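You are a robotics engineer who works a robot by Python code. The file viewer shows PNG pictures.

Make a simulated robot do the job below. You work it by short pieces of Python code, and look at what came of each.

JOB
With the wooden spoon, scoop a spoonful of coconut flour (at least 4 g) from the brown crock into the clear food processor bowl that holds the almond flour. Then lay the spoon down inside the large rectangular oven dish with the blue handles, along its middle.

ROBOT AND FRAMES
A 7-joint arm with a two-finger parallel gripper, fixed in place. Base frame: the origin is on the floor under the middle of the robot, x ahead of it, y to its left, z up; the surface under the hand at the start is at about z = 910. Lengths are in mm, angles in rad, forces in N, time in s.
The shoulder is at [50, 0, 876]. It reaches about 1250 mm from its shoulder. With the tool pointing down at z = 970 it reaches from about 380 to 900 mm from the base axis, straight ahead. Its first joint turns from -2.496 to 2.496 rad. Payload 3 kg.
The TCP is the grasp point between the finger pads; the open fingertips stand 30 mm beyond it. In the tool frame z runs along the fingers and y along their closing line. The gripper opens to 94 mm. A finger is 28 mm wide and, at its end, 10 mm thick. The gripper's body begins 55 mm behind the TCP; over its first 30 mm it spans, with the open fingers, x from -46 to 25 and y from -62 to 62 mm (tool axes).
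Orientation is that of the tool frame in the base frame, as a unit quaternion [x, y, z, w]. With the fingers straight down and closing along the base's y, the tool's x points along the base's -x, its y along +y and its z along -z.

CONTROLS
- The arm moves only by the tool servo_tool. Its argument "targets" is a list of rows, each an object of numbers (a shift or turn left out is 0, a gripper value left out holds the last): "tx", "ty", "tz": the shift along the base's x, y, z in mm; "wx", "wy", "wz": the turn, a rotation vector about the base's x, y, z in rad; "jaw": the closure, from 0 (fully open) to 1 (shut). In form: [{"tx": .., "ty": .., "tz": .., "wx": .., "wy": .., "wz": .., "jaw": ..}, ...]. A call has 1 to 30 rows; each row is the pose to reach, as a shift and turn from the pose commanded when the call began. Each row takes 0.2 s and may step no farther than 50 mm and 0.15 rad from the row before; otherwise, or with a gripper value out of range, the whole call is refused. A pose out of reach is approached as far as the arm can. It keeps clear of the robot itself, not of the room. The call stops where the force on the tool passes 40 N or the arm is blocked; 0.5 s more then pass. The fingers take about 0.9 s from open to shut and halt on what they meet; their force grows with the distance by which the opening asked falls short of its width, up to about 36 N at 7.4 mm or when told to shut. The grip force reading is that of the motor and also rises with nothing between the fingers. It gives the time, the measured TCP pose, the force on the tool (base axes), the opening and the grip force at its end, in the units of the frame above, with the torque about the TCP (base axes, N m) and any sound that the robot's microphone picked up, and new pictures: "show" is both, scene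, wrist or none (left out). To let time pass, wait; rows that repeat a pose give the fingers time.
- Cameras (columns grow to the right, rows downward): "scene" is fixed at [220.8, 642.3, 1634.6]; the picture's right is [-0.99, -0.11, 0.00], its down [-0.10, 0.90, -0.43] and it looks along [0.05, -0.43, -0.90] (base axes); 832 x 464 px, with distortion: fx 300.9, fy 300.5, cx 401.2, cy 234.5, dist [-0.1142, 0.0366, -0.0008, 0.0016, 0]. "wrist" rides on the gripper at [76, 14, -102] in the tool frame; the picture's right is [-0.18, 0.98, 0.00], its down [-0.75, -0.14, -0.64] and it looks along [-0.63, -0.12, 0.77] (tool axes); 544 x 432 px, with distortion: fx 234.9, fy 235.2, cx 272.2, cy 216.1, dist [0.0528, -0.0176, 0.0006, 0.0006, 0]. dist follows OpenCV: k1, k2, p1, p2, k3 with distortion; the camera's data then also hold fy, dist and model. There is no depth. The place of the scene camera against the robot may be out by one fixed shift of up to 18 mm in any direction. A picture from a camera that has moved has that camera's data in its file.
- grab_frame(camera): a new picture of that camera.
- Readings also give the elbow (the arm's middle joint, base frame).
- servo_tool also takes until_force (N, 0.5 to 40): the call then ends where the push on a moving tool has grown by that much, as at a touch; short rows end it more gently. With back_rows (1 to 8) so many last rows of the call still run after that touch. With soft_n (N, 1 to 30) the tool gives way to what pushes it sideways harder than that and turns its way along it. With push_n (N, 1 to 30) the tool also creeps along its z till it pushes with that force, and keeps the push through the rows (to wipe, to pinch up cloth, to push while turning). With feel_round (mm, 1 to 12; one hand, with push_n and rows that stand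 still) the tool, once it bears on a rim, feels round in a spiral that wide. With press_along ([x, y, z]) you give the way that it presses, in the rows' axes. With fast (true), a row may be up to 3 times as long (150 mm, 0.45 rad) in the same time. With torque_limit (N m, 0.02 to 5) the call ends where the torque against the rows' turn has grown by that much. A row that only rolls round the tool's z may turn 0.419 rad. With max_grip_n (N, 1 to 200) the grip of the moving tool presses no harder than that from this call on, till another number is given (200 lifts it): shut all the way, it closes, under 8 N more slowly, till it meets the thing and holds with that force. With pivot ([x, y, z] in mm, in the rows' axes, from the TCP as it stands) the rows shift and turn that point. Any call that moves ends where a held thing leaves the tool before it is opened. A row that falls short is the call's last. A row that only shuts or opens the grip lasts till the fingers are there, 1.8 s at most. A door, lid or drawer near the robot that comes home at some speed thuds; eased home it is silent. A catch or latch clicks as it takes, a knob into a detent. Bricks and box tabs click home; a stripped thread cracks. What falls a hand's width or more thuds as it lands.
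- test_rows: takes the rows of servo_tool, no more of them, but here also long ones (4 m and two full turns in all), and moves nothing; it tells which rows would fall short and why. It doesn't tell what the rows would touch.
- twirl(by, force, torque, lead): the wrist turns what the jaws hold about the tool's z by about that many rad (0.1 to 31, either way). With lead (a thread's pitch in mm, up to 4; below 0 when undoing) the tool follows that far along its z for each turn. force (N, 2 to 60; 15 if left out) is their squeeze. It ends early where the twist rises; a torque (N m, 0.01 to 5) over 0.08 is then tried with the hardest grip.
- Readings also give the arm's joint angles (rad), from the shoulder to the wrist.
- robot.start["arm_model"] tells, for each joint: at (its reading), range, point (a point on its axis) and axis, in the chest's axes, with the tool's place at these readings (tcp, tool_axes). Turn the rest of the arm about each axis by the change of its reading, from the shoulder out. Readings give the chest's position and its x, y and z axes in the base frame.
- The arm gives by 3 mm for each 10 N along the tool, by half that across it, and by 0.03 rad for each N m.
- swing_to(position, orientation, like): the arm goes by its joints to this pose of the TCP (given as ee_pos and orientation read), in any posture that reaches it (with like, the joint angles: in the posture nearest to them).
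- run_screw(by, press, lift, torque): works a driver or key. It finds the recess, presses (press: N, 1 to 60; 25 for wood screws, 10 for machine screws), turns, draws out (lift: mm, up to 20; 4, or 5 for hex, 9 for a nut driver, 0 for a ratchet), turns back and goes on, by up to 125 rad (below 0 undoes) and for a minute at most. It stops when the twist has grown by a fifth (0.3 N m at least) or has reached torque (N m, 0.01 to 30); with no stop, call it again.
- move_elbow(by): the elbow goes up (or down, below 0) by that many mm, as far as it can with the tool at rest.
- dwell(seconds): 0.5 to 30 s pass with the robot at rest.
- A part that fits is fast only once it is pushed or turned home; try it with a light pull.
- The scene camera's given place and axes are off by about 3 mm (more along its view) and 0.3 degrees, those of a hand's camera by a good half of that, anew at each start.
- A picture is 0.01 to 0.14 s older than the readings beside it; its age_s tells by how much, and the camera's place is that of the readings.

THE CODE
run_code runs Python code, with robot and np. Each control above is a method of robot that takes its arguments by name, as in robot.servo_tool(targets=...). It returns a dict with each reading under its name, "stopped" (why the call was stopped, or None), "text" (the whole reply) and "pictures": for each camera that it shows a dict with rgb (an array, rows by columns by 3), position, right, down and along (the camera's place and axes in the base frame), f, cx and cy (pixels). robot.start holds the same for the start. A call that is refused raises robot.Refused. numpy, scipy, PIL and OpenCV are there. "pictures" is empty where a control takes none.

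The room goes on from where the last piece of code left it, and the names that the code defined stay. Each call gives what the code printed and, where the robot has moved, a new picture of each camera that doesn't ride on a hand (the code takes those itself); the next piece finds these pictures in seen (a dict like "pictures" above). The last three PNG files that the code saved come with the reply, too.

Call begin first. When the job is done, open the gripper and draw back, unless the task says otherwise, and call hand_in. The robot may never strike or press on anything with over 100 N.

Request:
begin()

```text
The code runs in /workdir/runs/start0.
time_s: 0.0
ee_pos: [607.2, 154.0, 1211.5]
orientation: [0.0, 1.0, 0.001, 0.0]
wrist_force: [0.2, -0.2, 0.8]
ft_torque: [-0.01, -0.01, 0.05]
grip_width: 94.1
gripper_force: 0.1
joint angles: [-0.246, 0.124, -0.014, 0.274, 0.028, 0.559, 0.258]
elbow: [347.6, 85.4, 1495.4]
chest position: [0.6, -0.7, 961.2]
chest axes: [[1.0, 0.0004, -0.0001], [-0.0004, 1.0, 0.0], [0.0001, 0.0, 1.0]]
at 0 s; pictures: scene
```

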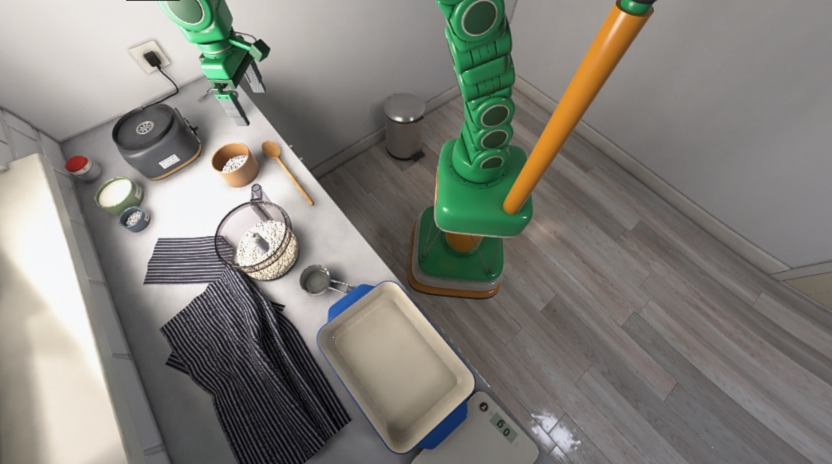

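```python
import cv2, numpy as np
from PIL import Image
print({k:(v if k not in('pictures',) else None) for k,v in robot.start.items()})
s=robot.start['pictures']['scene']
print({k:v for k,v in s.items() if k!='rgb'})
r=robot.grab_frame(camera='wrist')
print(r.keys())
w=r['pictures']['wrist']
print({k:v for k,v in w.items() if k!='rgb'})
Image.fromarray(w['rgb']).resize((1088,864),Image.LANCZOS).save('w.png')
Image.fromarray(s['rgb'][80:330,60:400]).resize((1360,1000),Image.LANCZOS).save('s.png')
```

```text
{'stopped': None, 'text': 'time_s: 0.0\nee_pos: [607.2, 154.0, 1211.5]\norientation: [0.0, 1.0, 0.001, 0.0]\nwrist_force: [0.2, -0.2, 0.8]\nft_torque: [-0.01, -0.01, 0.05]\ngrip_width: 94.1\ngripper_force: 0.1\njoint angles: [-0.246, 0.124, -0.014, 0.274, 0.028, 0.559, 0.258]\nelbow: [347.6, 85.4, 1495.4]\nchest position: [0.6, -0.7, 961.2]\nchest axes: [[1.0, 0.0004, -0.0001], [-0.0004, 1.0, 0.0], [0.0001, 0.0, 1.0]]', 'time_s': 0.0, 'ee_pos': [607.2, 154.0, 1211.5], 'orientation': [0.0, 1.0, 0.001, 0.0], 'wrist_force': [0.2, -0.2, 0.8], 'ft_torque': [-0.01, -0.01, 0.05], 'grip_width': 94.1, 'gripper_force': 0.1, 'joint angles': [-0.246, 0.124, -0.014, 0.274, 0.028, 0.559, 0.258], 'elbow': [347.6, 85.4, 1495.4], 'chest position': [0.6, -0.7, 961.2], 'chest axes': [[1.0, 0.0004, -0.0001], [-0.0004, 1.0, 0.0], [0.0001, 0.0, 1.0]], 'pictures': None, 'arm_model': {'at': [-0.24539, 0.12392, -0.01466, 0.27314, 0.0274, 0.55903, 0.25866], 'range': [[-2.46091, 2.46091], [-0.41888, 0.64577], [-0.62832, 0.62832], [-0.29671, 0.64577], [-2.86234, 2.86234], [-0.68068, 0.68068], [-3.00197, 3.00197]], 'point': [[49.9, 0.0, -84.8], [79.2, 7.3, 160.7], [136.6, 22.9, 313.2], [347.8, 84.5, 534.7], [426.5, 105.3, 543.4], [605.9, 152.8, 445.5], [605.9, 152.8, 385.5]], 'axis': [[0.0001,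 0.0, -1.0], [-0.729, 2.9101, 0.0001], [1.8075, 0.4528, -0.7265], [-1.0129, 3.8681, -0.1091], [0.9612, 0.2547, 0.1058], [-0.7684, 2.8999, 0.0001], [-0.0001, 0.0, -1.0]], 'slides': [False, False, False, False, False, False, False], 'tcp': [605.9, 152.8, 250.5], 'tool_axes': [[-1.0, -0.0003, 0.0001], [-0.0003, 1.0, 0.0], [-0.0001, 0.0, -1.0]]}}
{'position': array([ 220.8,  642.3, 1634.6]), 'right': array([-0.9944, -0.1058,  0.    ]), 'down': array([-0.0956,  0.8983, -0.4288]), 'along': array([ 0.0454, -0.4264, -0.9034]), 'f': 300.9, 'cx': 401.2, 'cy': 234.5, 'fy': 300.5, 'dist': array([-0.1142,  0.0366, -0.0008,  0.0016,  0.    ]), 'model': 'radial', 'age_s': 0.058}
dict_keys(['stopped', 'text', 'taken', 'pictures'])
{'position': array([ 530.1,  167.2, 1314.5]), 'right': array([ 1.833e-01,  9.830e-01, -2.000e-04]), 'down': array([ 0.7546, -0.1406,  0.6409]), 'along': array([ 0.63  , -0.1176, -0.7676]), 'f': 234.9, 'cx': 272.2, 'cy': 216.1, 'fy': 235.2, 'dist': array([ 0.0528, -0.0176,  0.0006,  0.0006,  0.    ]), 'model': 'radial', 'age_s': 0.016}
at 0 s; pictures: w.png, s.png
```

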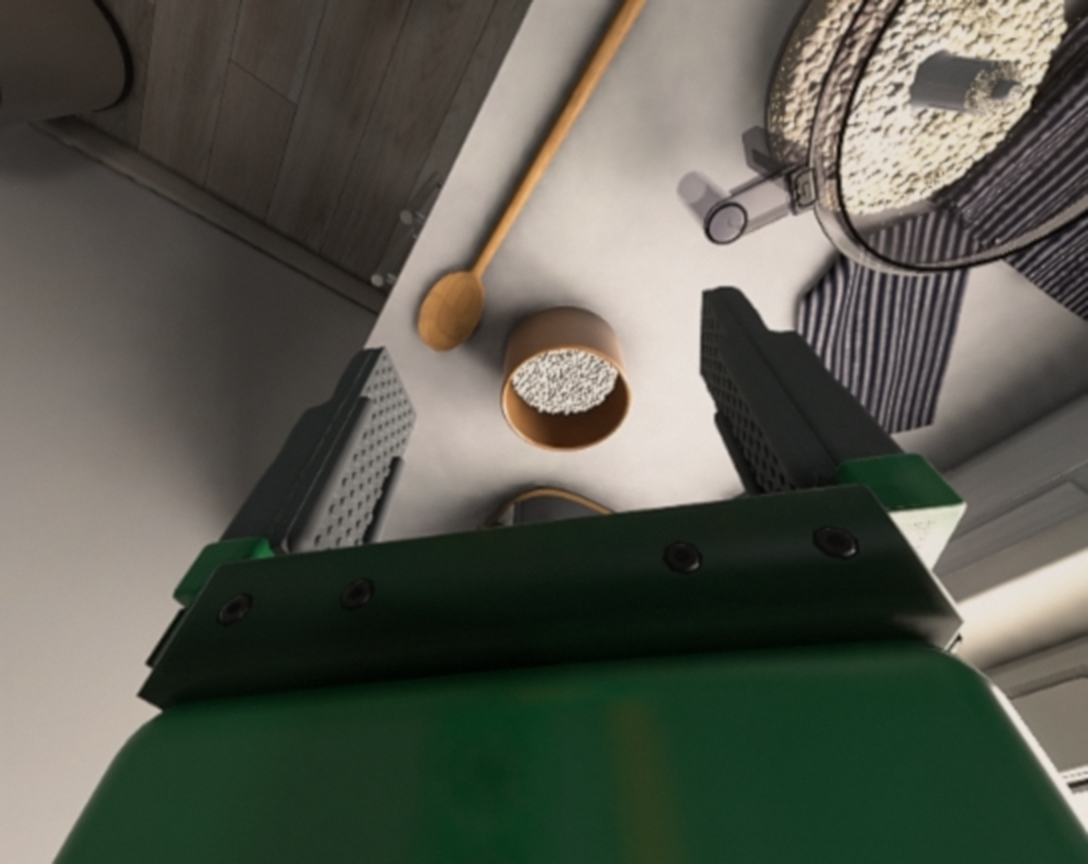

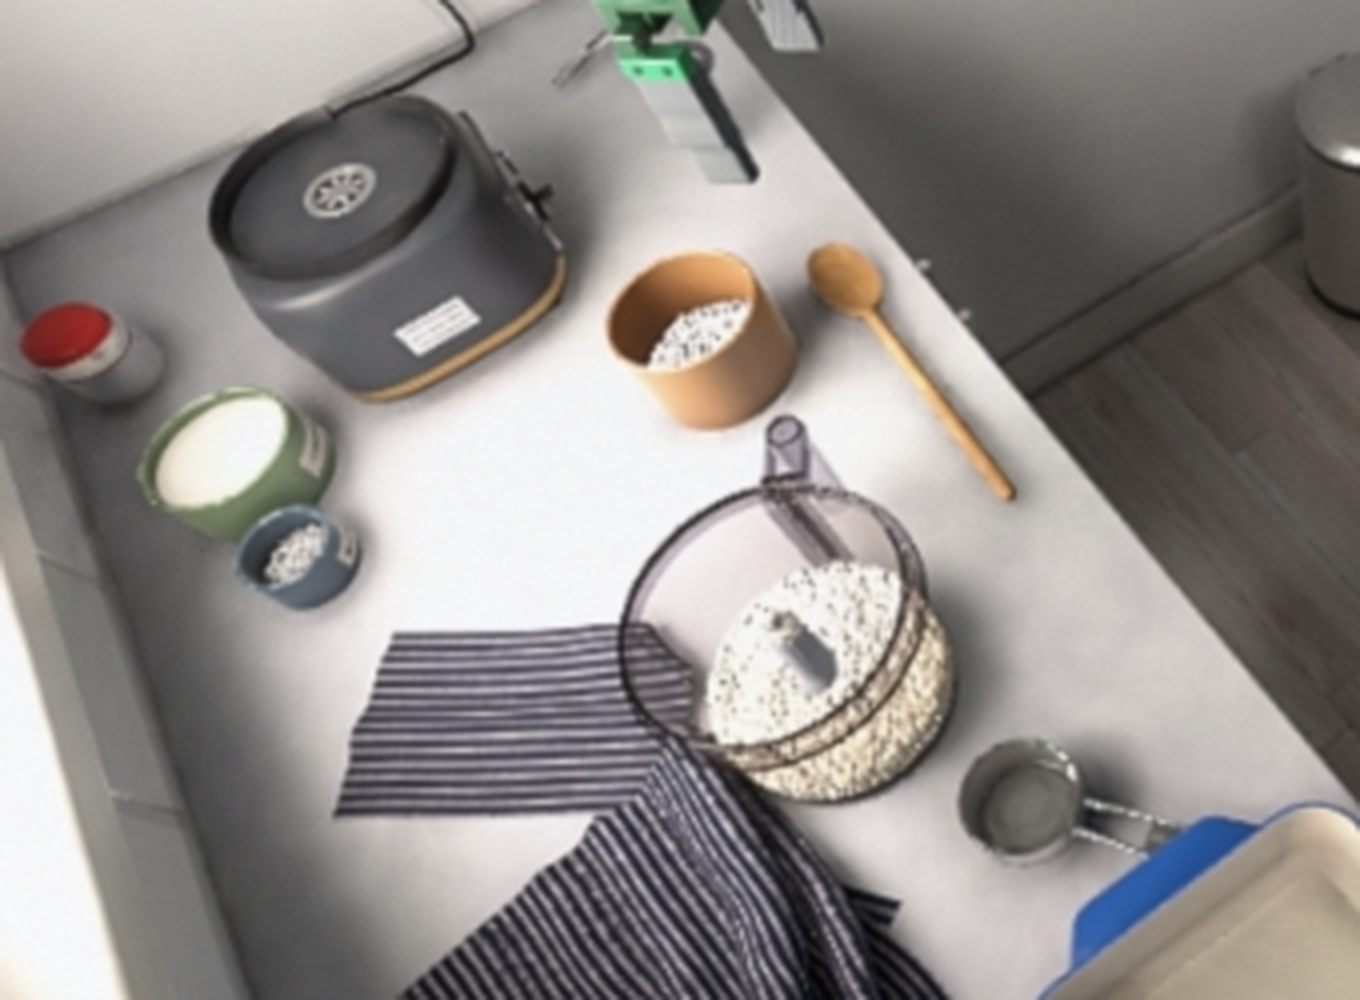

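```python
from scipy.spatial.transform import Rotation as Rot
from scipy.optimize import least_squares
np.set_printoptions(precision=1,suppress=True,linewidth=150)
def KD(c): return np.array([[c['f'],0,c['cx']],[0,c.get('fy',c['f']),c['cy']],[0,0,1.]]), np.array(c['dist'],float)
def CR(c):
    M=np.array([c['right'],c['down'],c['along']],float)
    U,S,Vt=np.linalg.svd(M); return U@Vt
def ray(c,u,v):
    K,D=KD(c)
    p=cv2.undistortPointsIter(np.array([[[u,v]]],float),K,D,None,None,(3,100,1e-9))[0,0]
    d=CR(c).T@np.array([p[0],p[1],1.]); return np.array(c['position'],float),d/np.linalg.norm(d)
def onz(c,u,v,z):
    o,d=ray(c,u,v); return o+d*(z-o[2])/d[2]
def proj(c,P):
    K,D=KD(c); P=np.atleast_2d(np.array(P,float))
    Q=(P-np.array(c['position']))@CR(c).T
    return cv2.projectPoints(Q,np.zeros(3),np.zeros(3),K,D)[0][:,0,:]
def tri(obs):
    A=np.zeros((3,3));b=np.zeros(3);L=[]
    for c,u,v in obs:
        o,d=ray(c,u,v);M=np.eye(3)-np.outer(d,d);A+=M;b+=M@o;L.append((o,M))
    p=np.linalg.solve(A,b); return p,[round(float(np.linalg.norm(M@(p-o))),1) for o,M in L]
S0=s;W0=w
def sp(x,y): return (60+(x+.5)/4-.5,80+(y+.5)/4-.5)
def wp(x,y): return ((x+.5)/2-.5,(y+.5)/2-.5)
print('spoon head',tri([(S0,*sp(845,280)),(W0,*wp(451,310))]))
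print('neck',tri([(S0,*sp(868,315)),(W0,*wp(477,272))]))
print('tip',onz(S0,*sp(822,244),920), onz(W0,*wp(437,349),920))
print('end',onz(S0,*sp(1008,497),916))
print('crock rim c',tri([(S0,*sp(683,312)),(W0,*wp(566,398))]))
print('hub top',tri([(S0,*sp(785,622)),(W0,*wp(1005,85))]))
print('handle top',tri([(S0,*sp(786,430)),(W0,*wp(725,222))]))
for n,p in dict(a=(391,281),b=(475,381),c=(397,453),d=(318,337)).items(): print(n,onz(S0,*p,970))
for p in [(240,88),(300,160),(380,258),(500,395)]: print('edge',onz(S0,*p,910))
Image.fromarray(s['rgb'][230:464,270:570]).resize((1200,936),Image.LANCZOS).save('s.png')
```

```text
spoon head (array([701.3,  48. , 912.3]), [0.0, 0.0])
neck (array([671.9,  80.8, 911.6]), [0.2, 0.2])
tip [727.6  19.  920. ] [733.5  25.  920. ]
end [517.7 234.9 916. ]
crock rim c (array([769.9, 141.3, 979.5]), [0.3, 0.3])
hub top (array([ 592.9,  387.9, 1015. ]), [2.3, 2.3])
handle top (array([ 633.8,  256.7, 1015.7]), [0.5, 0.5])
a [264.9 448.2 970. ]
b [ 69.8 642.2 970. ]
c [214.  786.6 970. ]
d [406.2 590.2 970. ]
edge [ 921.5 -238.7  910. ]
edge [595.6  79.7 910. ]
edge [304.4 372.7 910. ]
edge [  0.1 666.8 910. ]
at 0 s; pictures: s.png
```

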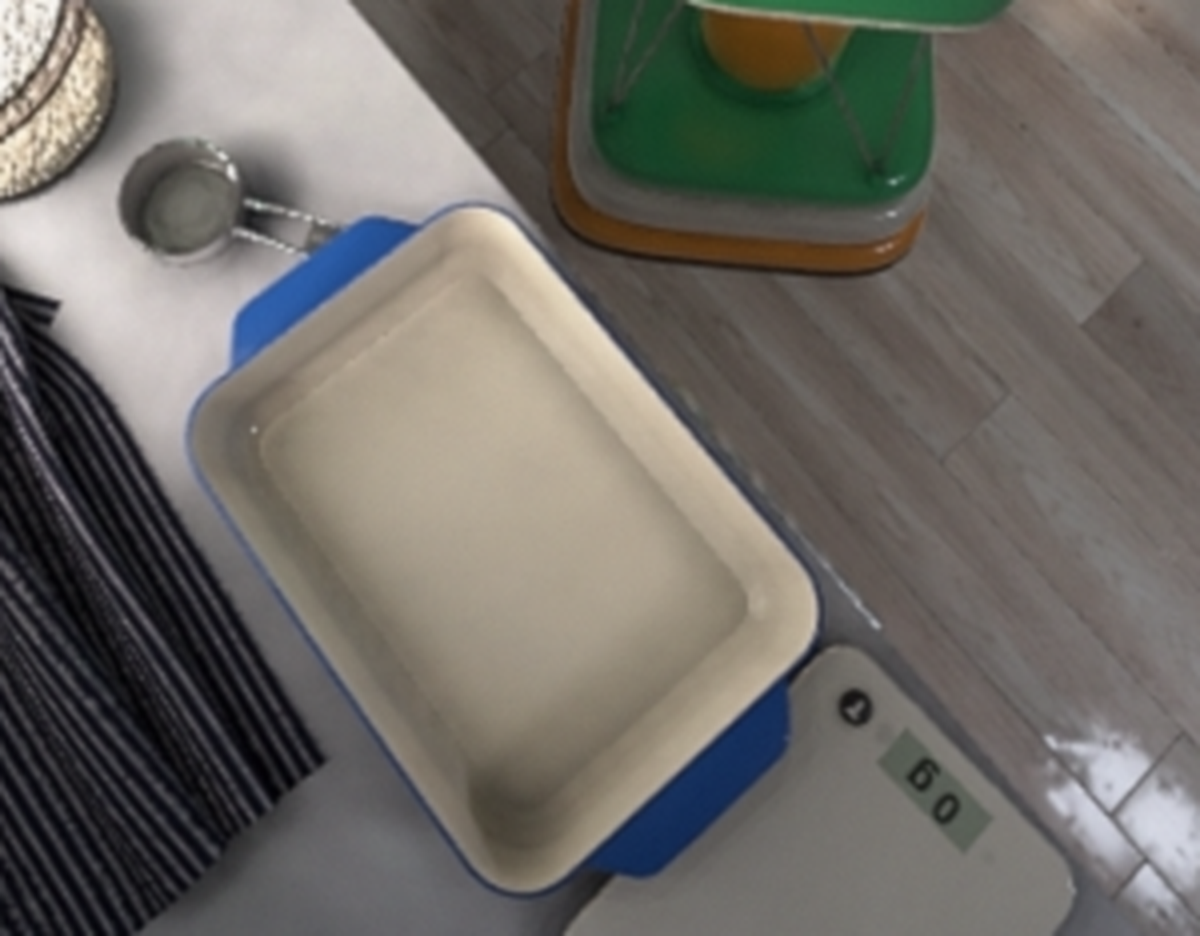

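```python
from scipy.spatial.transform import Slerp
ST={'r':robot.start}
def pose(r=None):
    r=r or ST['r']; return np.array(r['ee_pos'],float),Rot.from_quat(r['orientation'])
def brief(r):
    print('t',r['time_s'],'pos',r['ee_pos'],'q',r['orientation'],'F',r['wrist_force'],'T',r['ft_torque'],'w',r['grip_width'],'gf',r['gripper_force'],'stop',r['stopped'])
    extra=[l for l in r['text'].split('\n') if not l.startswith(('time_s','ee_pos','orientation','wrist_force','ft_torque','grip_width','gripper_force','chest','elbow'))]
    print('   ',extra)
def mkrows(wps,p0,R0,step=40,astep=0.12,jaw=None):
    rows=[];pp,RR=p0,R0
    for p,R in wps:
        p=np.array(p,float)
        n=max(1,int(np.ceil(np.linalg.norm(p-pp)/step)),int(np.ceil((R*RR.inv()).magnitude()/astep)))
        dv=(R*RR.inv()).as_rotvec()
        for i in range(1,n+1):
            q=pp+(p-pp)*i/n; Q=Rot.from_rotvec(dv*i/n)*RR
            rows.append((q,Q))
        pp,RR=p,R
    return rows
def todict(rows,p0,R0,jaw=None):
    out=[]
    for q,Q in rows:
        t=q-p0;wv=(Q*R0.inv()).as_rotvec()
        d=dict(tx=float(t[0]),ty=float(t[1]),tz=float(t[2]),wx=float(wv[0]),wy=float(wv[1]),wz=float(wv[2]))
        if jaw is not None:d['jaw']=jaw
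        out.append(d)
    return out
CMD={'p':pose()[0],'R':pose()[1]}
def sync(): CMD['p'],CMD['R']=pose()
def go(wps,step=40,astep=0.12,jaw=None,show=None,quiet=False,**kw):
    rows=mkrows(wps,CMD['p'],CMD['R'],step,astep)
    while rows:
        ch,rows=rows[:30],rows[30:]
        a=dict(targets=todict(ch,CMD['p'],CMD['R'],jaw),**kw)
        if show and not rows:a['show']=show
        r=robot.servo_tool(**a);ST['r']=r
        if r['stopped']:
            sync();brief(r);return r
        CMD['p'],CMD['R']=ch[-1]
    if not quiet:
        brief(r); p,R=pose(); print('    err',p-CMD['p'],np.degrees((R*CMD['R'].inv()).as_rotvec()))
    return r
def test(wps):
    rows=[(np.array(p,float),R) for p,R in wps]
    r=robot.test_rows(targets=todict(rows,CMD['p'],CMD['R'])); print(r['text'])
def toolR(az,tilt=0):
    # -x of tool points to azimuth az(deg); tilt>0: fingers lean toward az
    return Rot.from_euler('z',az,degrees=True)*Rot.from_euler('y',-tilt,degrees=True)*Rot.from_quat([0,1,0,0])
def wrist(name=None,k=2):
    c=robot.grab_frame(camera='wrist')['pictures']['wrist']
    if name: Image.fromarray(c['rgb']).resize((544*k,432*k),Image.LANCZOS).save(name)
    return c
def crop(c,x0,y0,x1,y1,k,name,pts=None,grid=True):
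    im=np.array(Image.fromarray(c['rgb'][y0:y1,x0:x1]).resize(((x1-x0)*k,(y1-y0)*k),Image.BICUBIC))
    if pts is not None:
        for u,v in pts:
            cv2.circle(im,(int(round((u-x0+.5)*k-.5)),int(round((v-y0+.5)*k-.5))),2,(255,0,0),-1)
    if name: Image.fromarray(im).save(name)
    return im
print(toolR(0,20).as_matrix())
go([((690,150,1130),toolR(0,-15))])
W1=wrist('w1.png')
go([((690,70,1080),toolR(0,-15))])
W2=wrist('w2.png')
```

```text
[[-0.9  0.   0.3]
 [ 0.   1.   0. ]
 [-0.3  0.  -0.9]]
t 1.2 pos [688.7, 149.0, 1129.1] q [0.0, 0.992, -0.001, -0.13] F [0.6, -0.4, -0.3] T [0.0, -0.02, 0.01] w 94.1 gf 0.0 stop None
    ['joint angles: [-0.23, 0.262, 0.017, 0.145, 0.031, 0.677, 0.216]', "joints allow a turn about the tool's z of: [2.793, -3.142]"]
    err [-1.3 -1.  -0.9] [-0.1 -0.1  0. ]
t 2.2 pos [688.3, 70.6, 1079.2] q [0.0, 0.992, 0.0, -0.13] F [0.0, 0.1, -1.0] T [0.03, -0.02, 0.01] w 94.1 gf 0.1 stop None
    ['joint angles: [-0.155, 0.246, 0.04, 0.206, -0.031, 0.611, 0.103]', "joints allow a turn about the tool's z of: [2.793, -2.967]"]
    err [-1.7  0.6 -0.8] [ 0.  -0.1 -0. ]
at 2 s; pictures: scene, w1.png, w2.png
```

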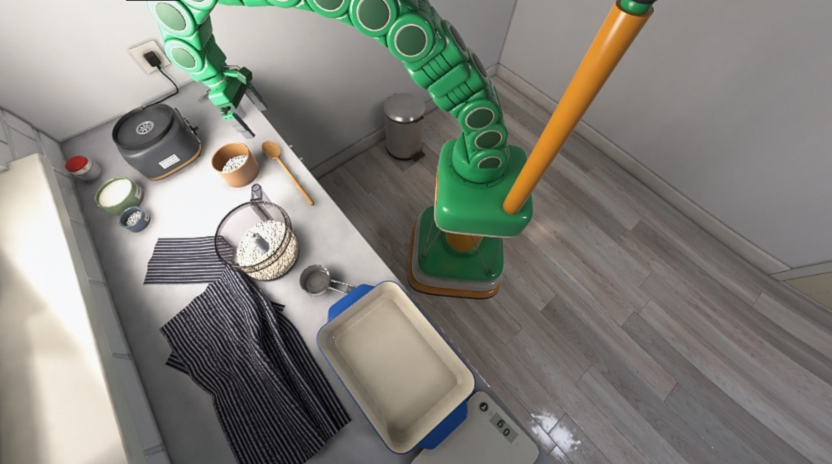

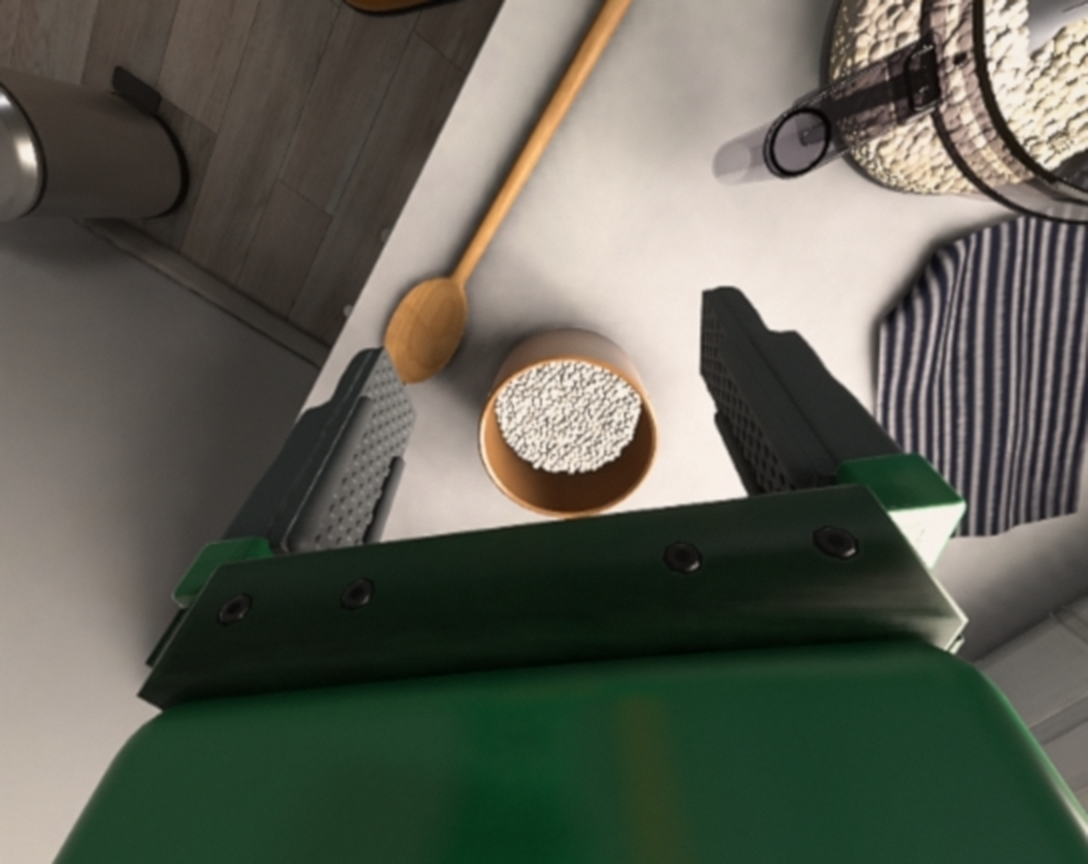

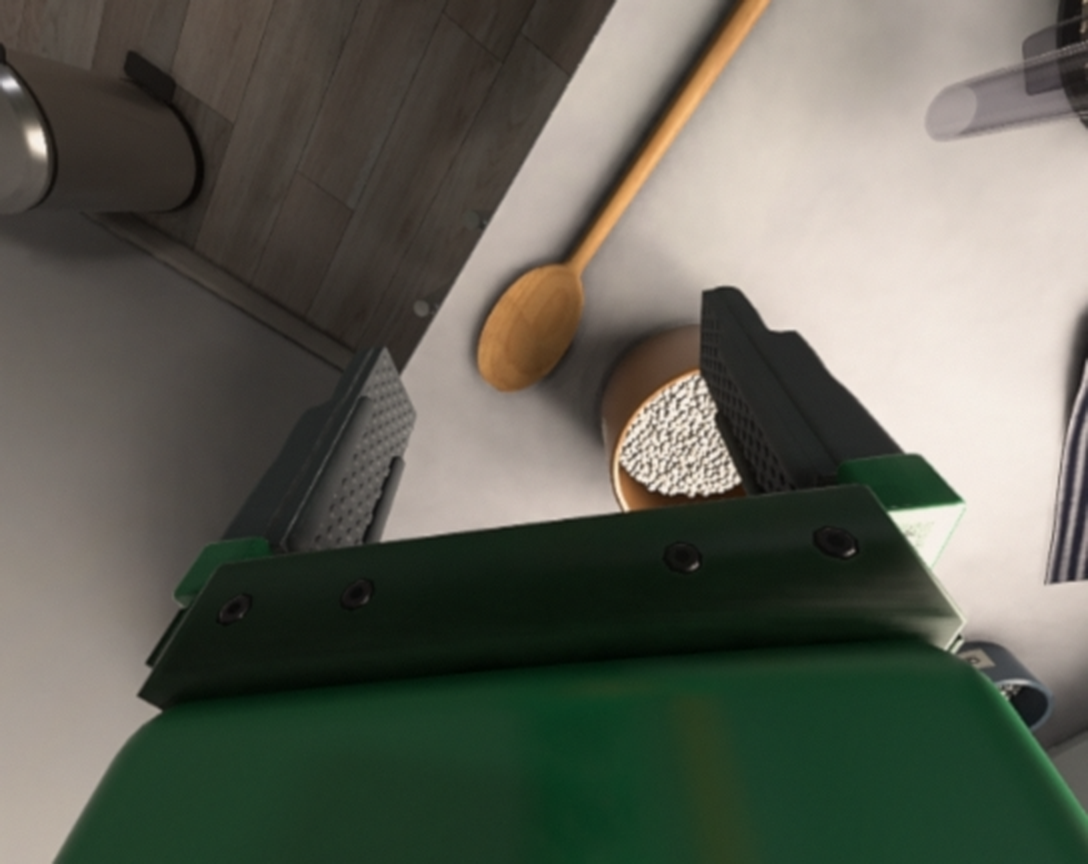

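```python
go([((745,141,1060),toolR(0,-10))])
W3=wrist('w1.png')
go([((680,90,1060),toolR(-45,0)),((690,60,1000),toolR(-45,0))])
W4=wrist('w2.png')
go([((640,90,1080),toolR(-45,0)),((550,180,1090),toolR(-45,0))])
W5=wrist('w3.png')
```

```text
t 3.2 pos [742.6, 141.0, 1060.9] q [-0.001, 0.996, 0.0, -0.088] F [-0.3, -0.7, -0.5] T [0.02, -0.04, 0.01] w 94.1 gf 0.0 stop None
    ['joint angles: [-0.208, 0.295, 0.014, 0.15, 0.014, 0.611, 0.188]', "joints allow a turn about the tool's z of: [2.793, -3.142]"]
    err [-2.4  0.   0.9] [0.  0.1 0.1]
t 5.7 pos [689.9, 58.2, 999.8] q [0.383, 0.924, -0.001, -0.002] F [0.5, 1.0, -0.1] T [0.0, -0.01, -0.02] w 94.1 gf 0.1 stop None
    ['joint angles: [-0.087, 0.201, -0.003, 0.339, 0.003, 0.394, 0.874]', "joints allow a turn about the tool's z of: [2.269, -4.014]"]
    err [-0.1 -1.8 -0.2] [-0.   0.3 -0. ]
t 7.6 pos [548.9, 179.6, 1089.4] q [0.383, 0.924, -0.001, 0.0] F [-1.1, -0.2, 0.1] T [-0.02, -0.02, 0.01] w 94.1 gf 0.0 stop None
    ['joint angles: [-0.265, 0.091, -0.082, 0.407, 0.162, 0.414, 1.042]', "joints allow a turn about the tool's z of: [2.269, -4.538]"]
    err [-1.1 -0.4 -0.6] [-0.1  0.  -0. ]
at 8 s; pictures: scene, w1.png, w2.png, w3.png
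```

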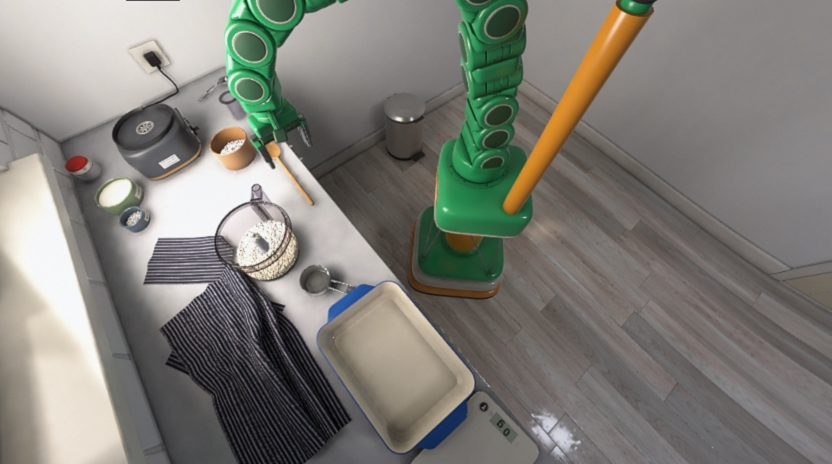

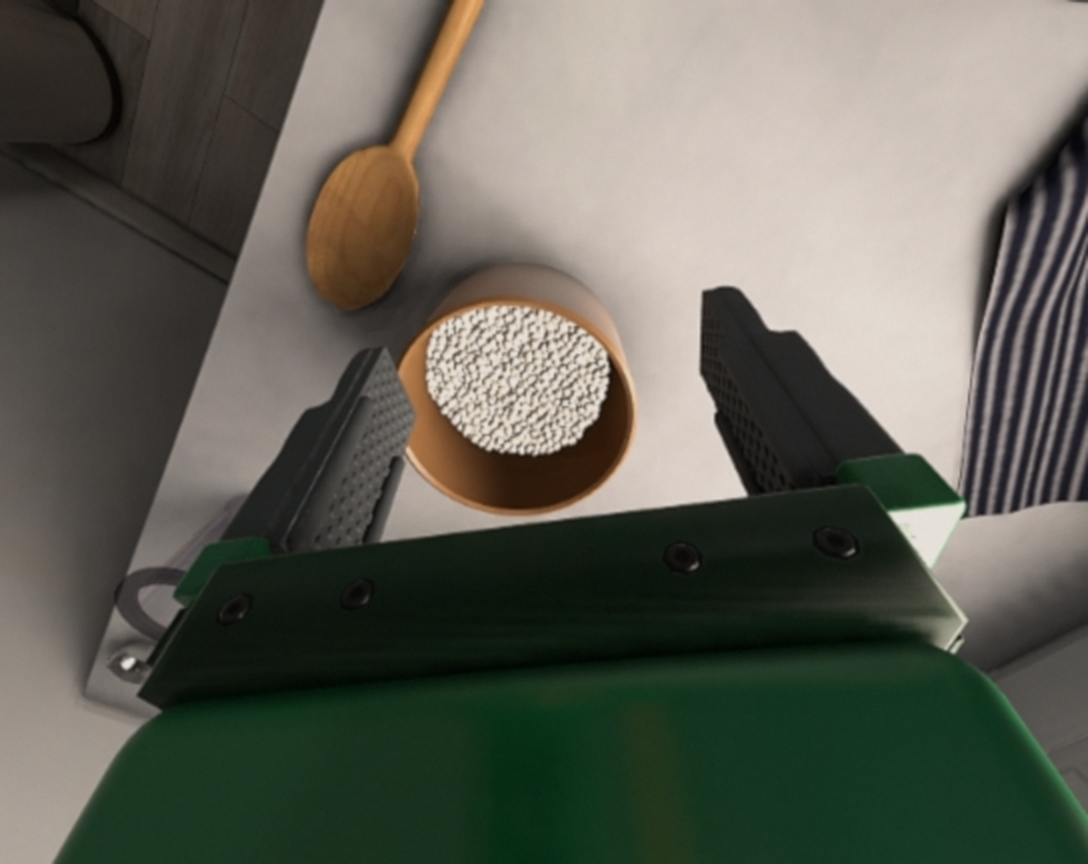

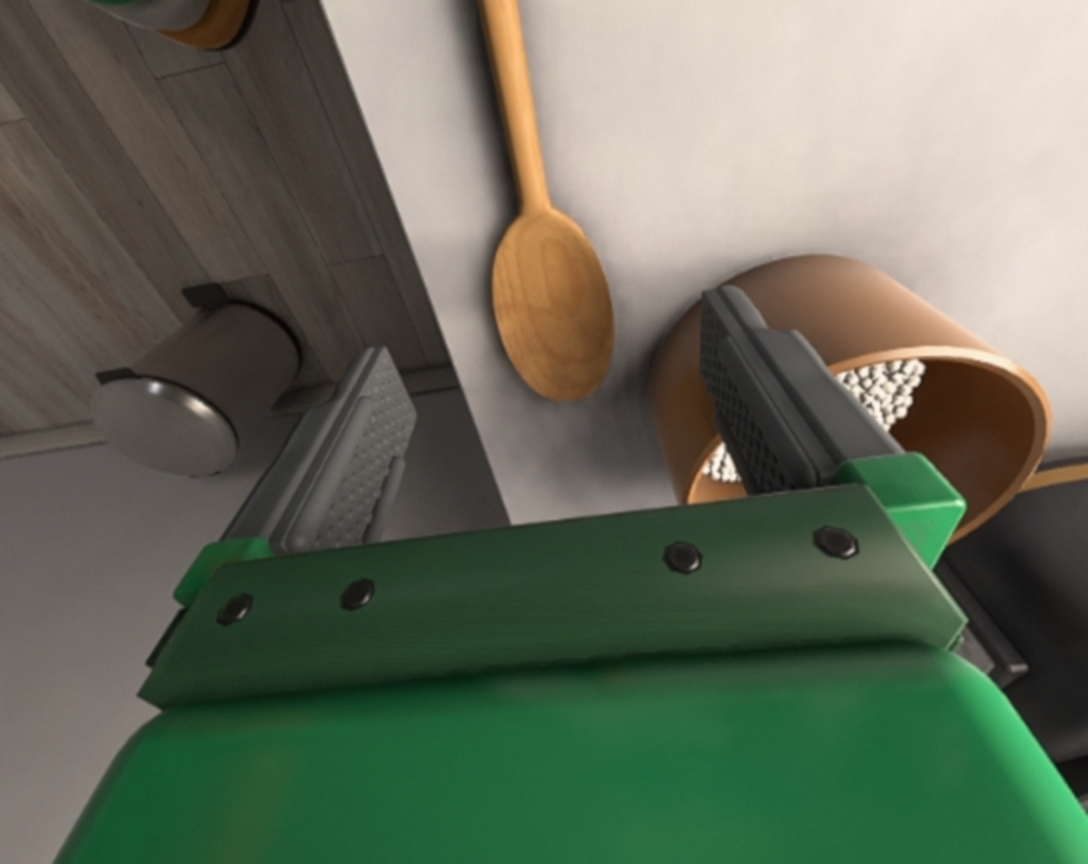

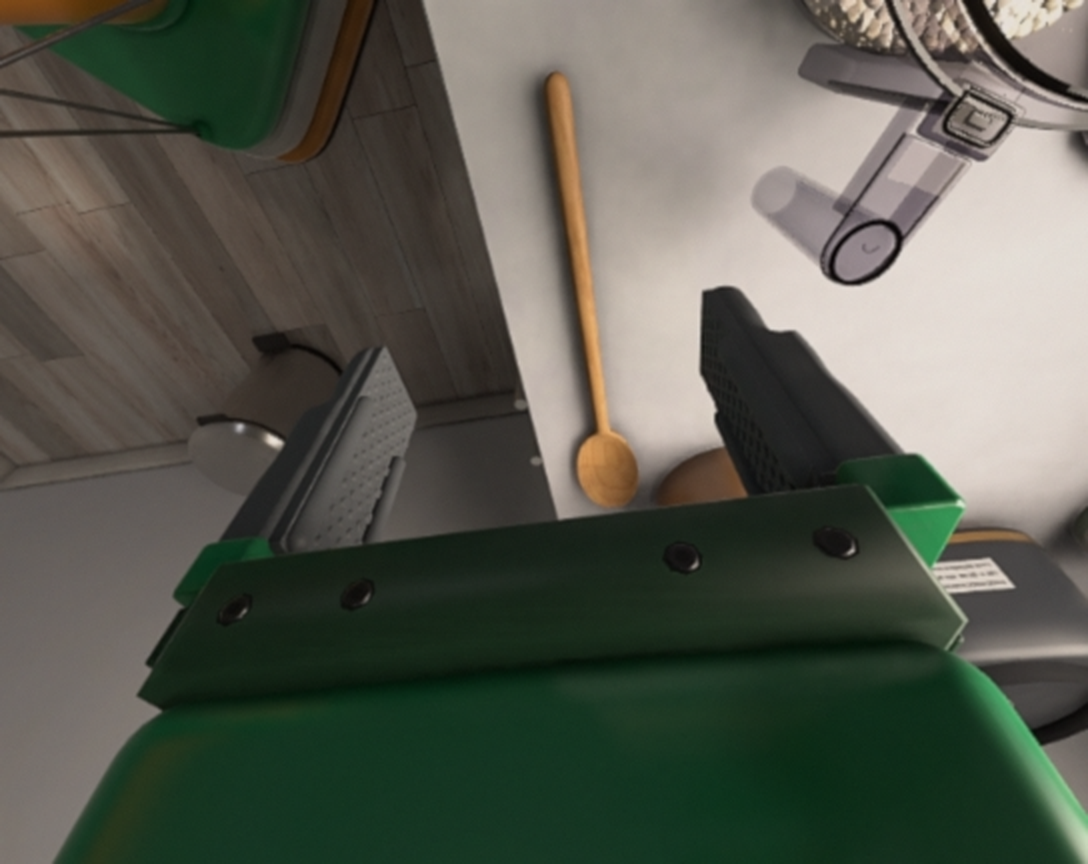

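```python
S1=seen['scene']
a=crop(S0,180,70,340,220,5,None);b=crop(S1,180,70,340,220,5,None)
Image.fromarray(np.hstack([a,b])).save('s.png')
def fitcirc(obs,x0):
    # obs: list of (cam,[(u,v)...]); horizontal circle cx,cy,z,r
    def f(x):
        e=[]
        for c,pts in obs:
            for u,v in pts:
                p=onz(c,u,v,x[2]);e.append(np.hypot(p[0]-x[0],p[1]-x[1])-x[3])
        return e
    o=least_squares(f,x0);return o.x,np.std(o.fun)
def fitz(c,pts,z):
    P=np.array([onz(c,u,v,z) for u,v in pts])
    o=least_squares(lambda x:np.hypot(P[:,0]-x[0],P[:,1]-x[1])-x[2],[*P.mean(0)[:2],40]);return o.x,np.std(o.fun).round(2)
r0=[wp(*p) for p in [(502,398),(565,449),(631,398),(566,345),(520,433),(612,433)]]
r1=[wp(*p) for p in [(480,440),(570,517),(657,440),(568,357),(505,492),(635,490)]]
r3=[wp(*p) for p in [(636,415),(522,514),(515,298),(410,460),(600,482),(420,335),(600,330)]]
r4=[wp(*p) for p in [(1051,415),(930,346),(1005,357),(1025,490),(686,495),(710,445),(840,360)]]
print(fitz(W0,r0,980),fitz(W1,r1,980),fitz(W3,r3,980),fitz(W4,r4,980))
print(fitcirc([(W0,r0),(W1,r1)],[770,140,980,50]))
print(fitcirc([(W3,r3),(W4,r4)],[770,140,980,50]))
```

```text
(array([773. , 141.2,  56. ]), np.float64(0.36)) (array([772.8, 140.7,  56.3]), np.float64(0.18)) (array([785.2, 115.1,  56.8]), np.float64(0.82)) (array([811.3,  79.2,  59.6]), np.float64(0.7))
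(array([772.2, 141.1, 981.2,  56. ]), np.float64(0.36801924393624585))
(array([ 769.8,  107.6, 1009.1,   45.1]), np.float64(11.433917793251329))
at 8 s; pictures: s.png
```

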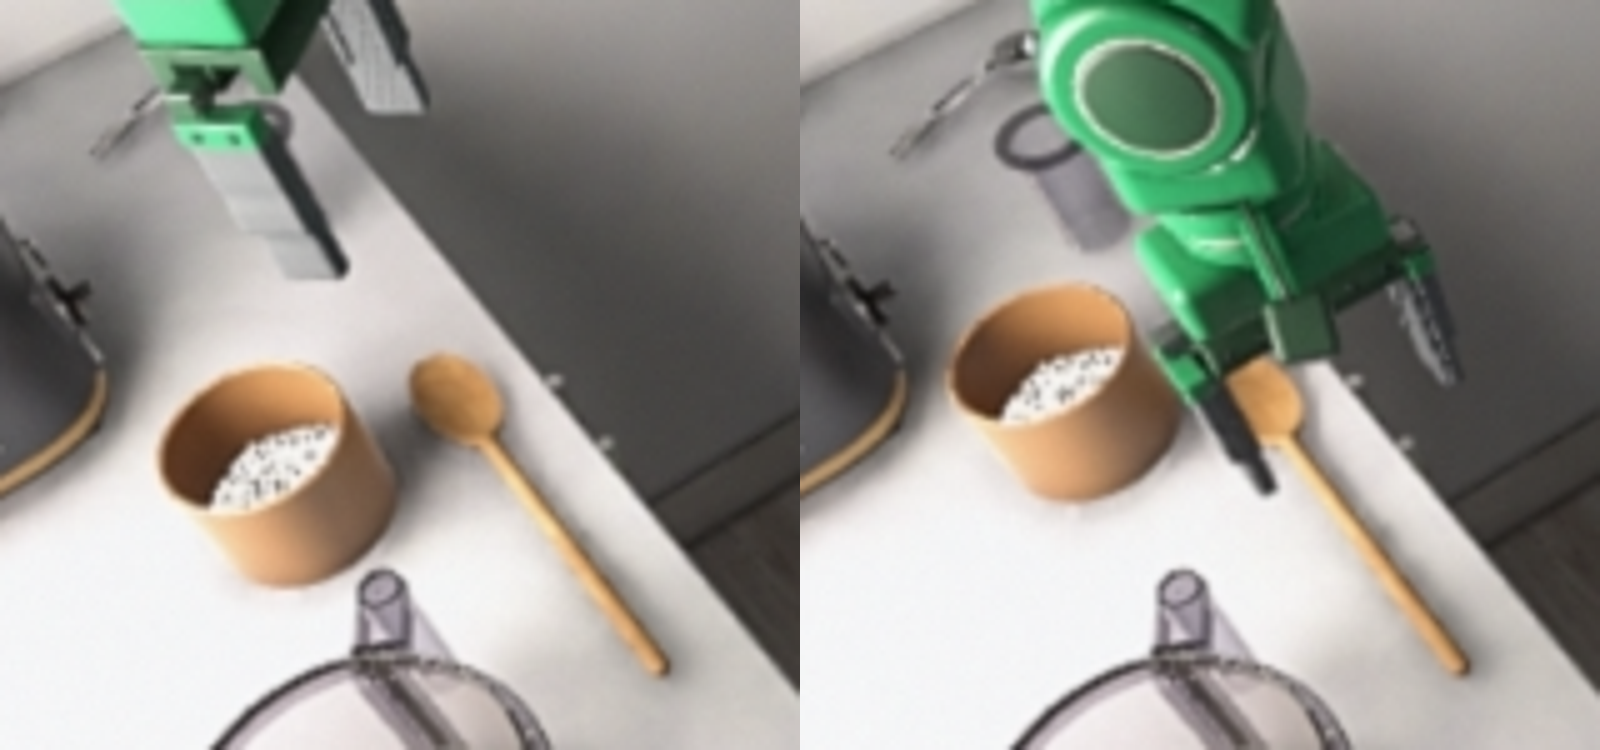

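```python
r=robot.dwell(seconds=3);brief(r)
S2=robot.grab_frame(camera='scene')['pictures']['scene']
a=crop(S1,180,70,340,220,5,None);b=crop(S2,180,70,340,220,5,None)
Image.fromarray(np.hstack([a,b])).save('s.png')
go([((640,100,1120),toolR(-20,0)),((760,80,1110),toolR(0,-10))])
W6=wrist('w1.png')
```

```text
t 10.6 pos [549.0, 178.9, 1090.0] q [0.383, 0.924, -0.001, -0.001] F [0.3, 0.2, -0.9] T [0.02, 0.03, -0.01] w 94.1 gf 0.1 stop None
    ['mean force: [0.04, -0.31, 0.12]', 'joint angles: [-0.264, 0.091, -0.08, 0.407, 0.162, 0.414, 1.04]']
t 12.8 pos [760.0, 78.2, 1110.7] q [0.001, 0.996, -0.003, -0.088] F [-0.4, -0.6, 0.6] T [0.02, -0.04, -0.01] w 94.1 gf 0.1 stop None
    ['joint angles: [-0.211, 0.311, 0.065, 0.084, -0.07, 0.681, 0.093]', "joints allow a turn about the tool's z of: [2.793, -3.142]"]
    err [ 0.  -1.8  0.7] [-0.4  0.1 -0.1]
at 13 s; pictures: scene, s.png, w1.png
```

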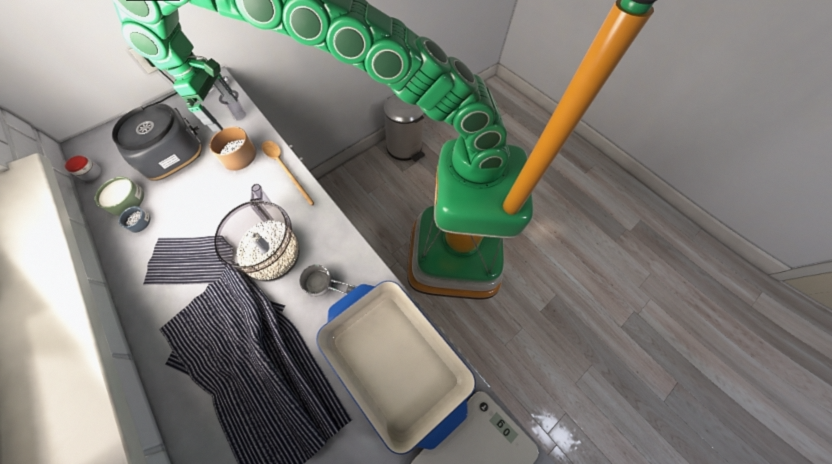

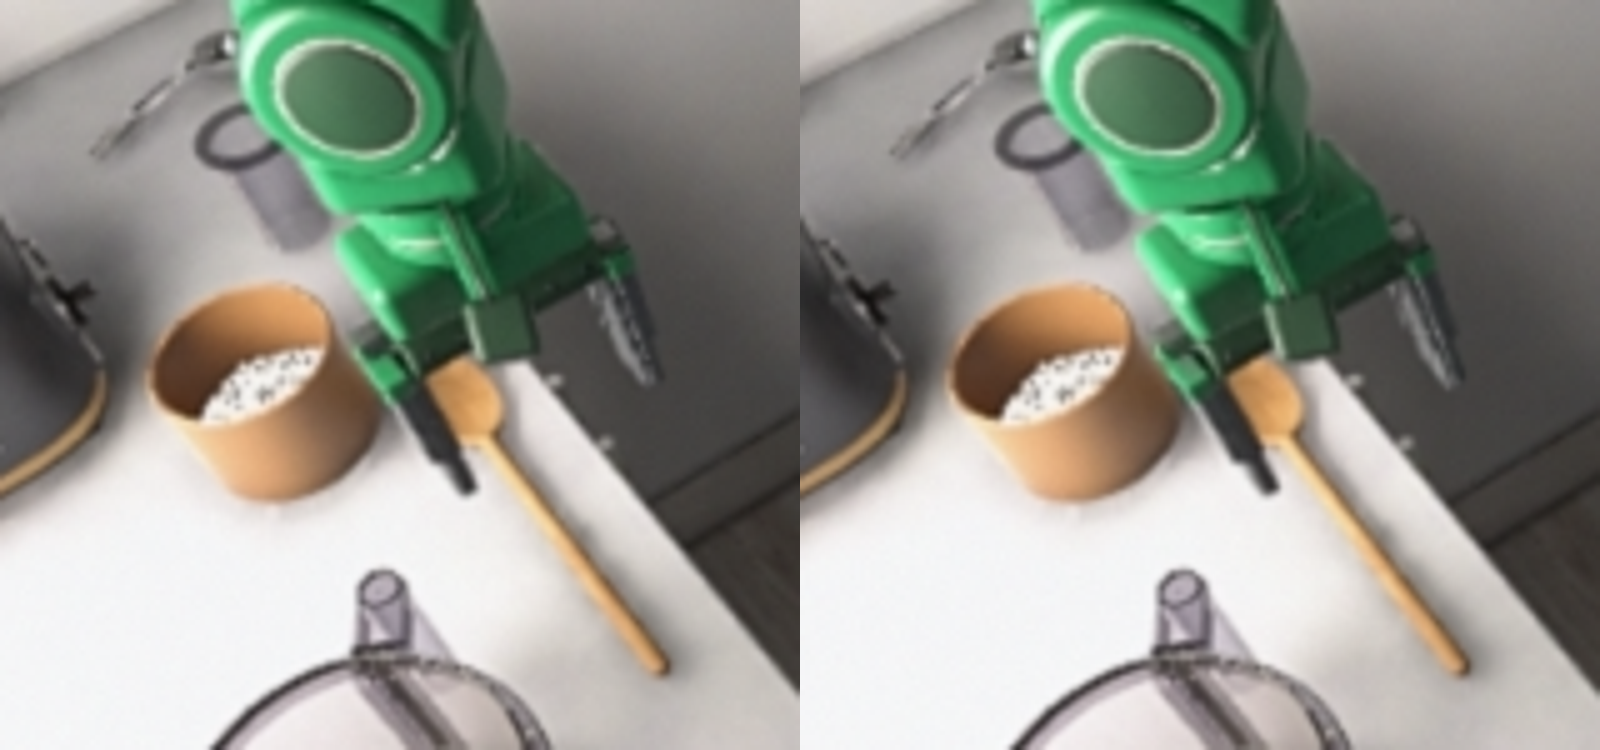

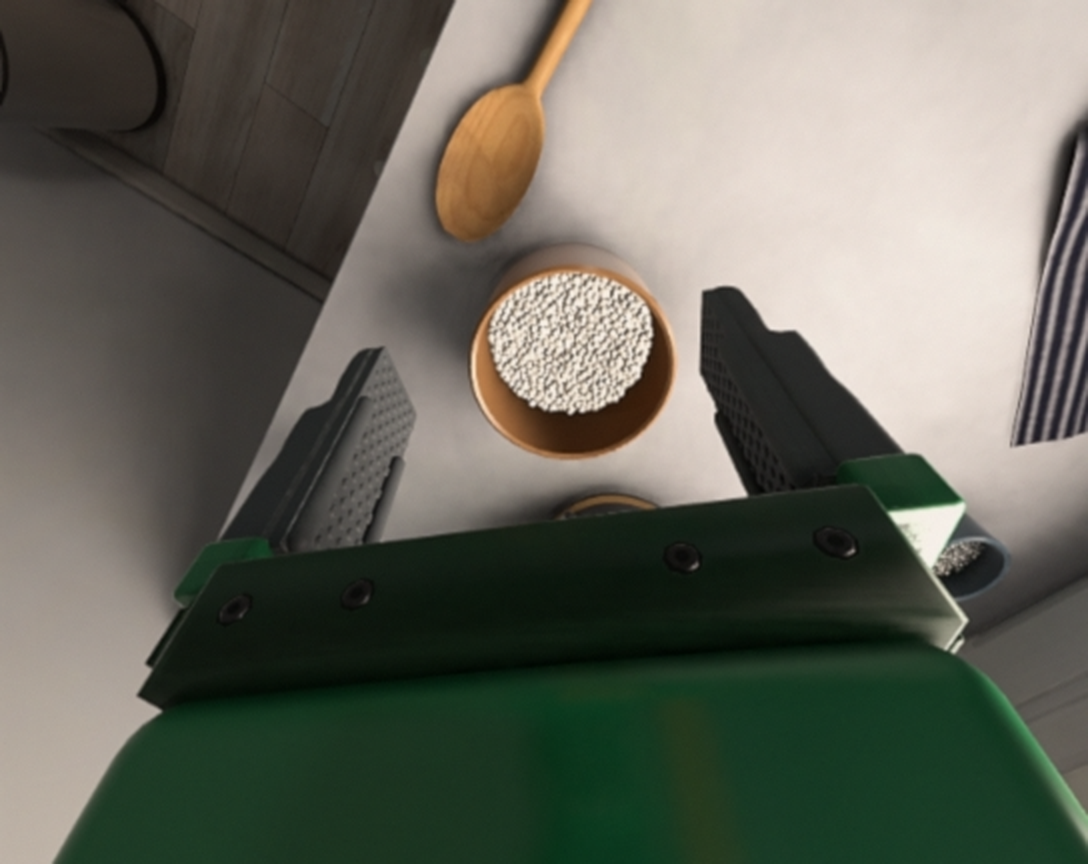

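```python
import time
r6=[wp(*p) for p in [(470,362),(575,460),(677,362),(572,265),(500,430),(648,430),(500,295),(645,292)]]
print(fitz(W6,r6,981))
print(fitcirc([(W6,r6),(W4,r4)],[800,80,980,56]))
f6=[wp(*p) for p in [(488,340),(572,413),(654,335),(512,392),(632,390)]]
for z in (935,940,945,950): print(z,fitz(W6,f6,z))
print('end',tri([(S0,*sp(1010,499)),(W5,*wp(556,72))]))
print('neck',tri([(W6,*wp(532,88)),(W5,*wp(604,433)),(W4,*wp(536,210)),(W2,*wp(574,267)),(W3,*wp(401,151)),(W1,*wp(457,281))]))
def mask(c):
    a=c['rgb'].astype(float); return (a[...,0]-a[...,2])/(a.sum(2)+20)
crop(W4,230,80,330,215,8,'a.png'); crop(W6,220,110,350,240,8,'b.png')
```

```text
(array([802.8,  81.6,  56.8]), np.float64(0.41))
(array([799.7,  82.1, 988.5,  55.2]), np.float64(0.5687734594945023))
935 (array([799.8,  81.2,  52.6]), np.float64(0.7))
940 (array([798.1,  81.5,  51.7]), np.float64(0.69))
945 (array([796.4,  81.7,  50.8]), np.float64(0.68))
950 (array([794.7,  81.9,  49.9]), np.float64(0.66))
end (array([518.5, 233.6, 910.6]), [0.4, 0.4])
neck (array([669.6,  82.1, 924.1]), [0.6, 0.3, 0.8, 0.2, 0.8, 0.1])
at 13 s; pictures: a.png, b.png
```

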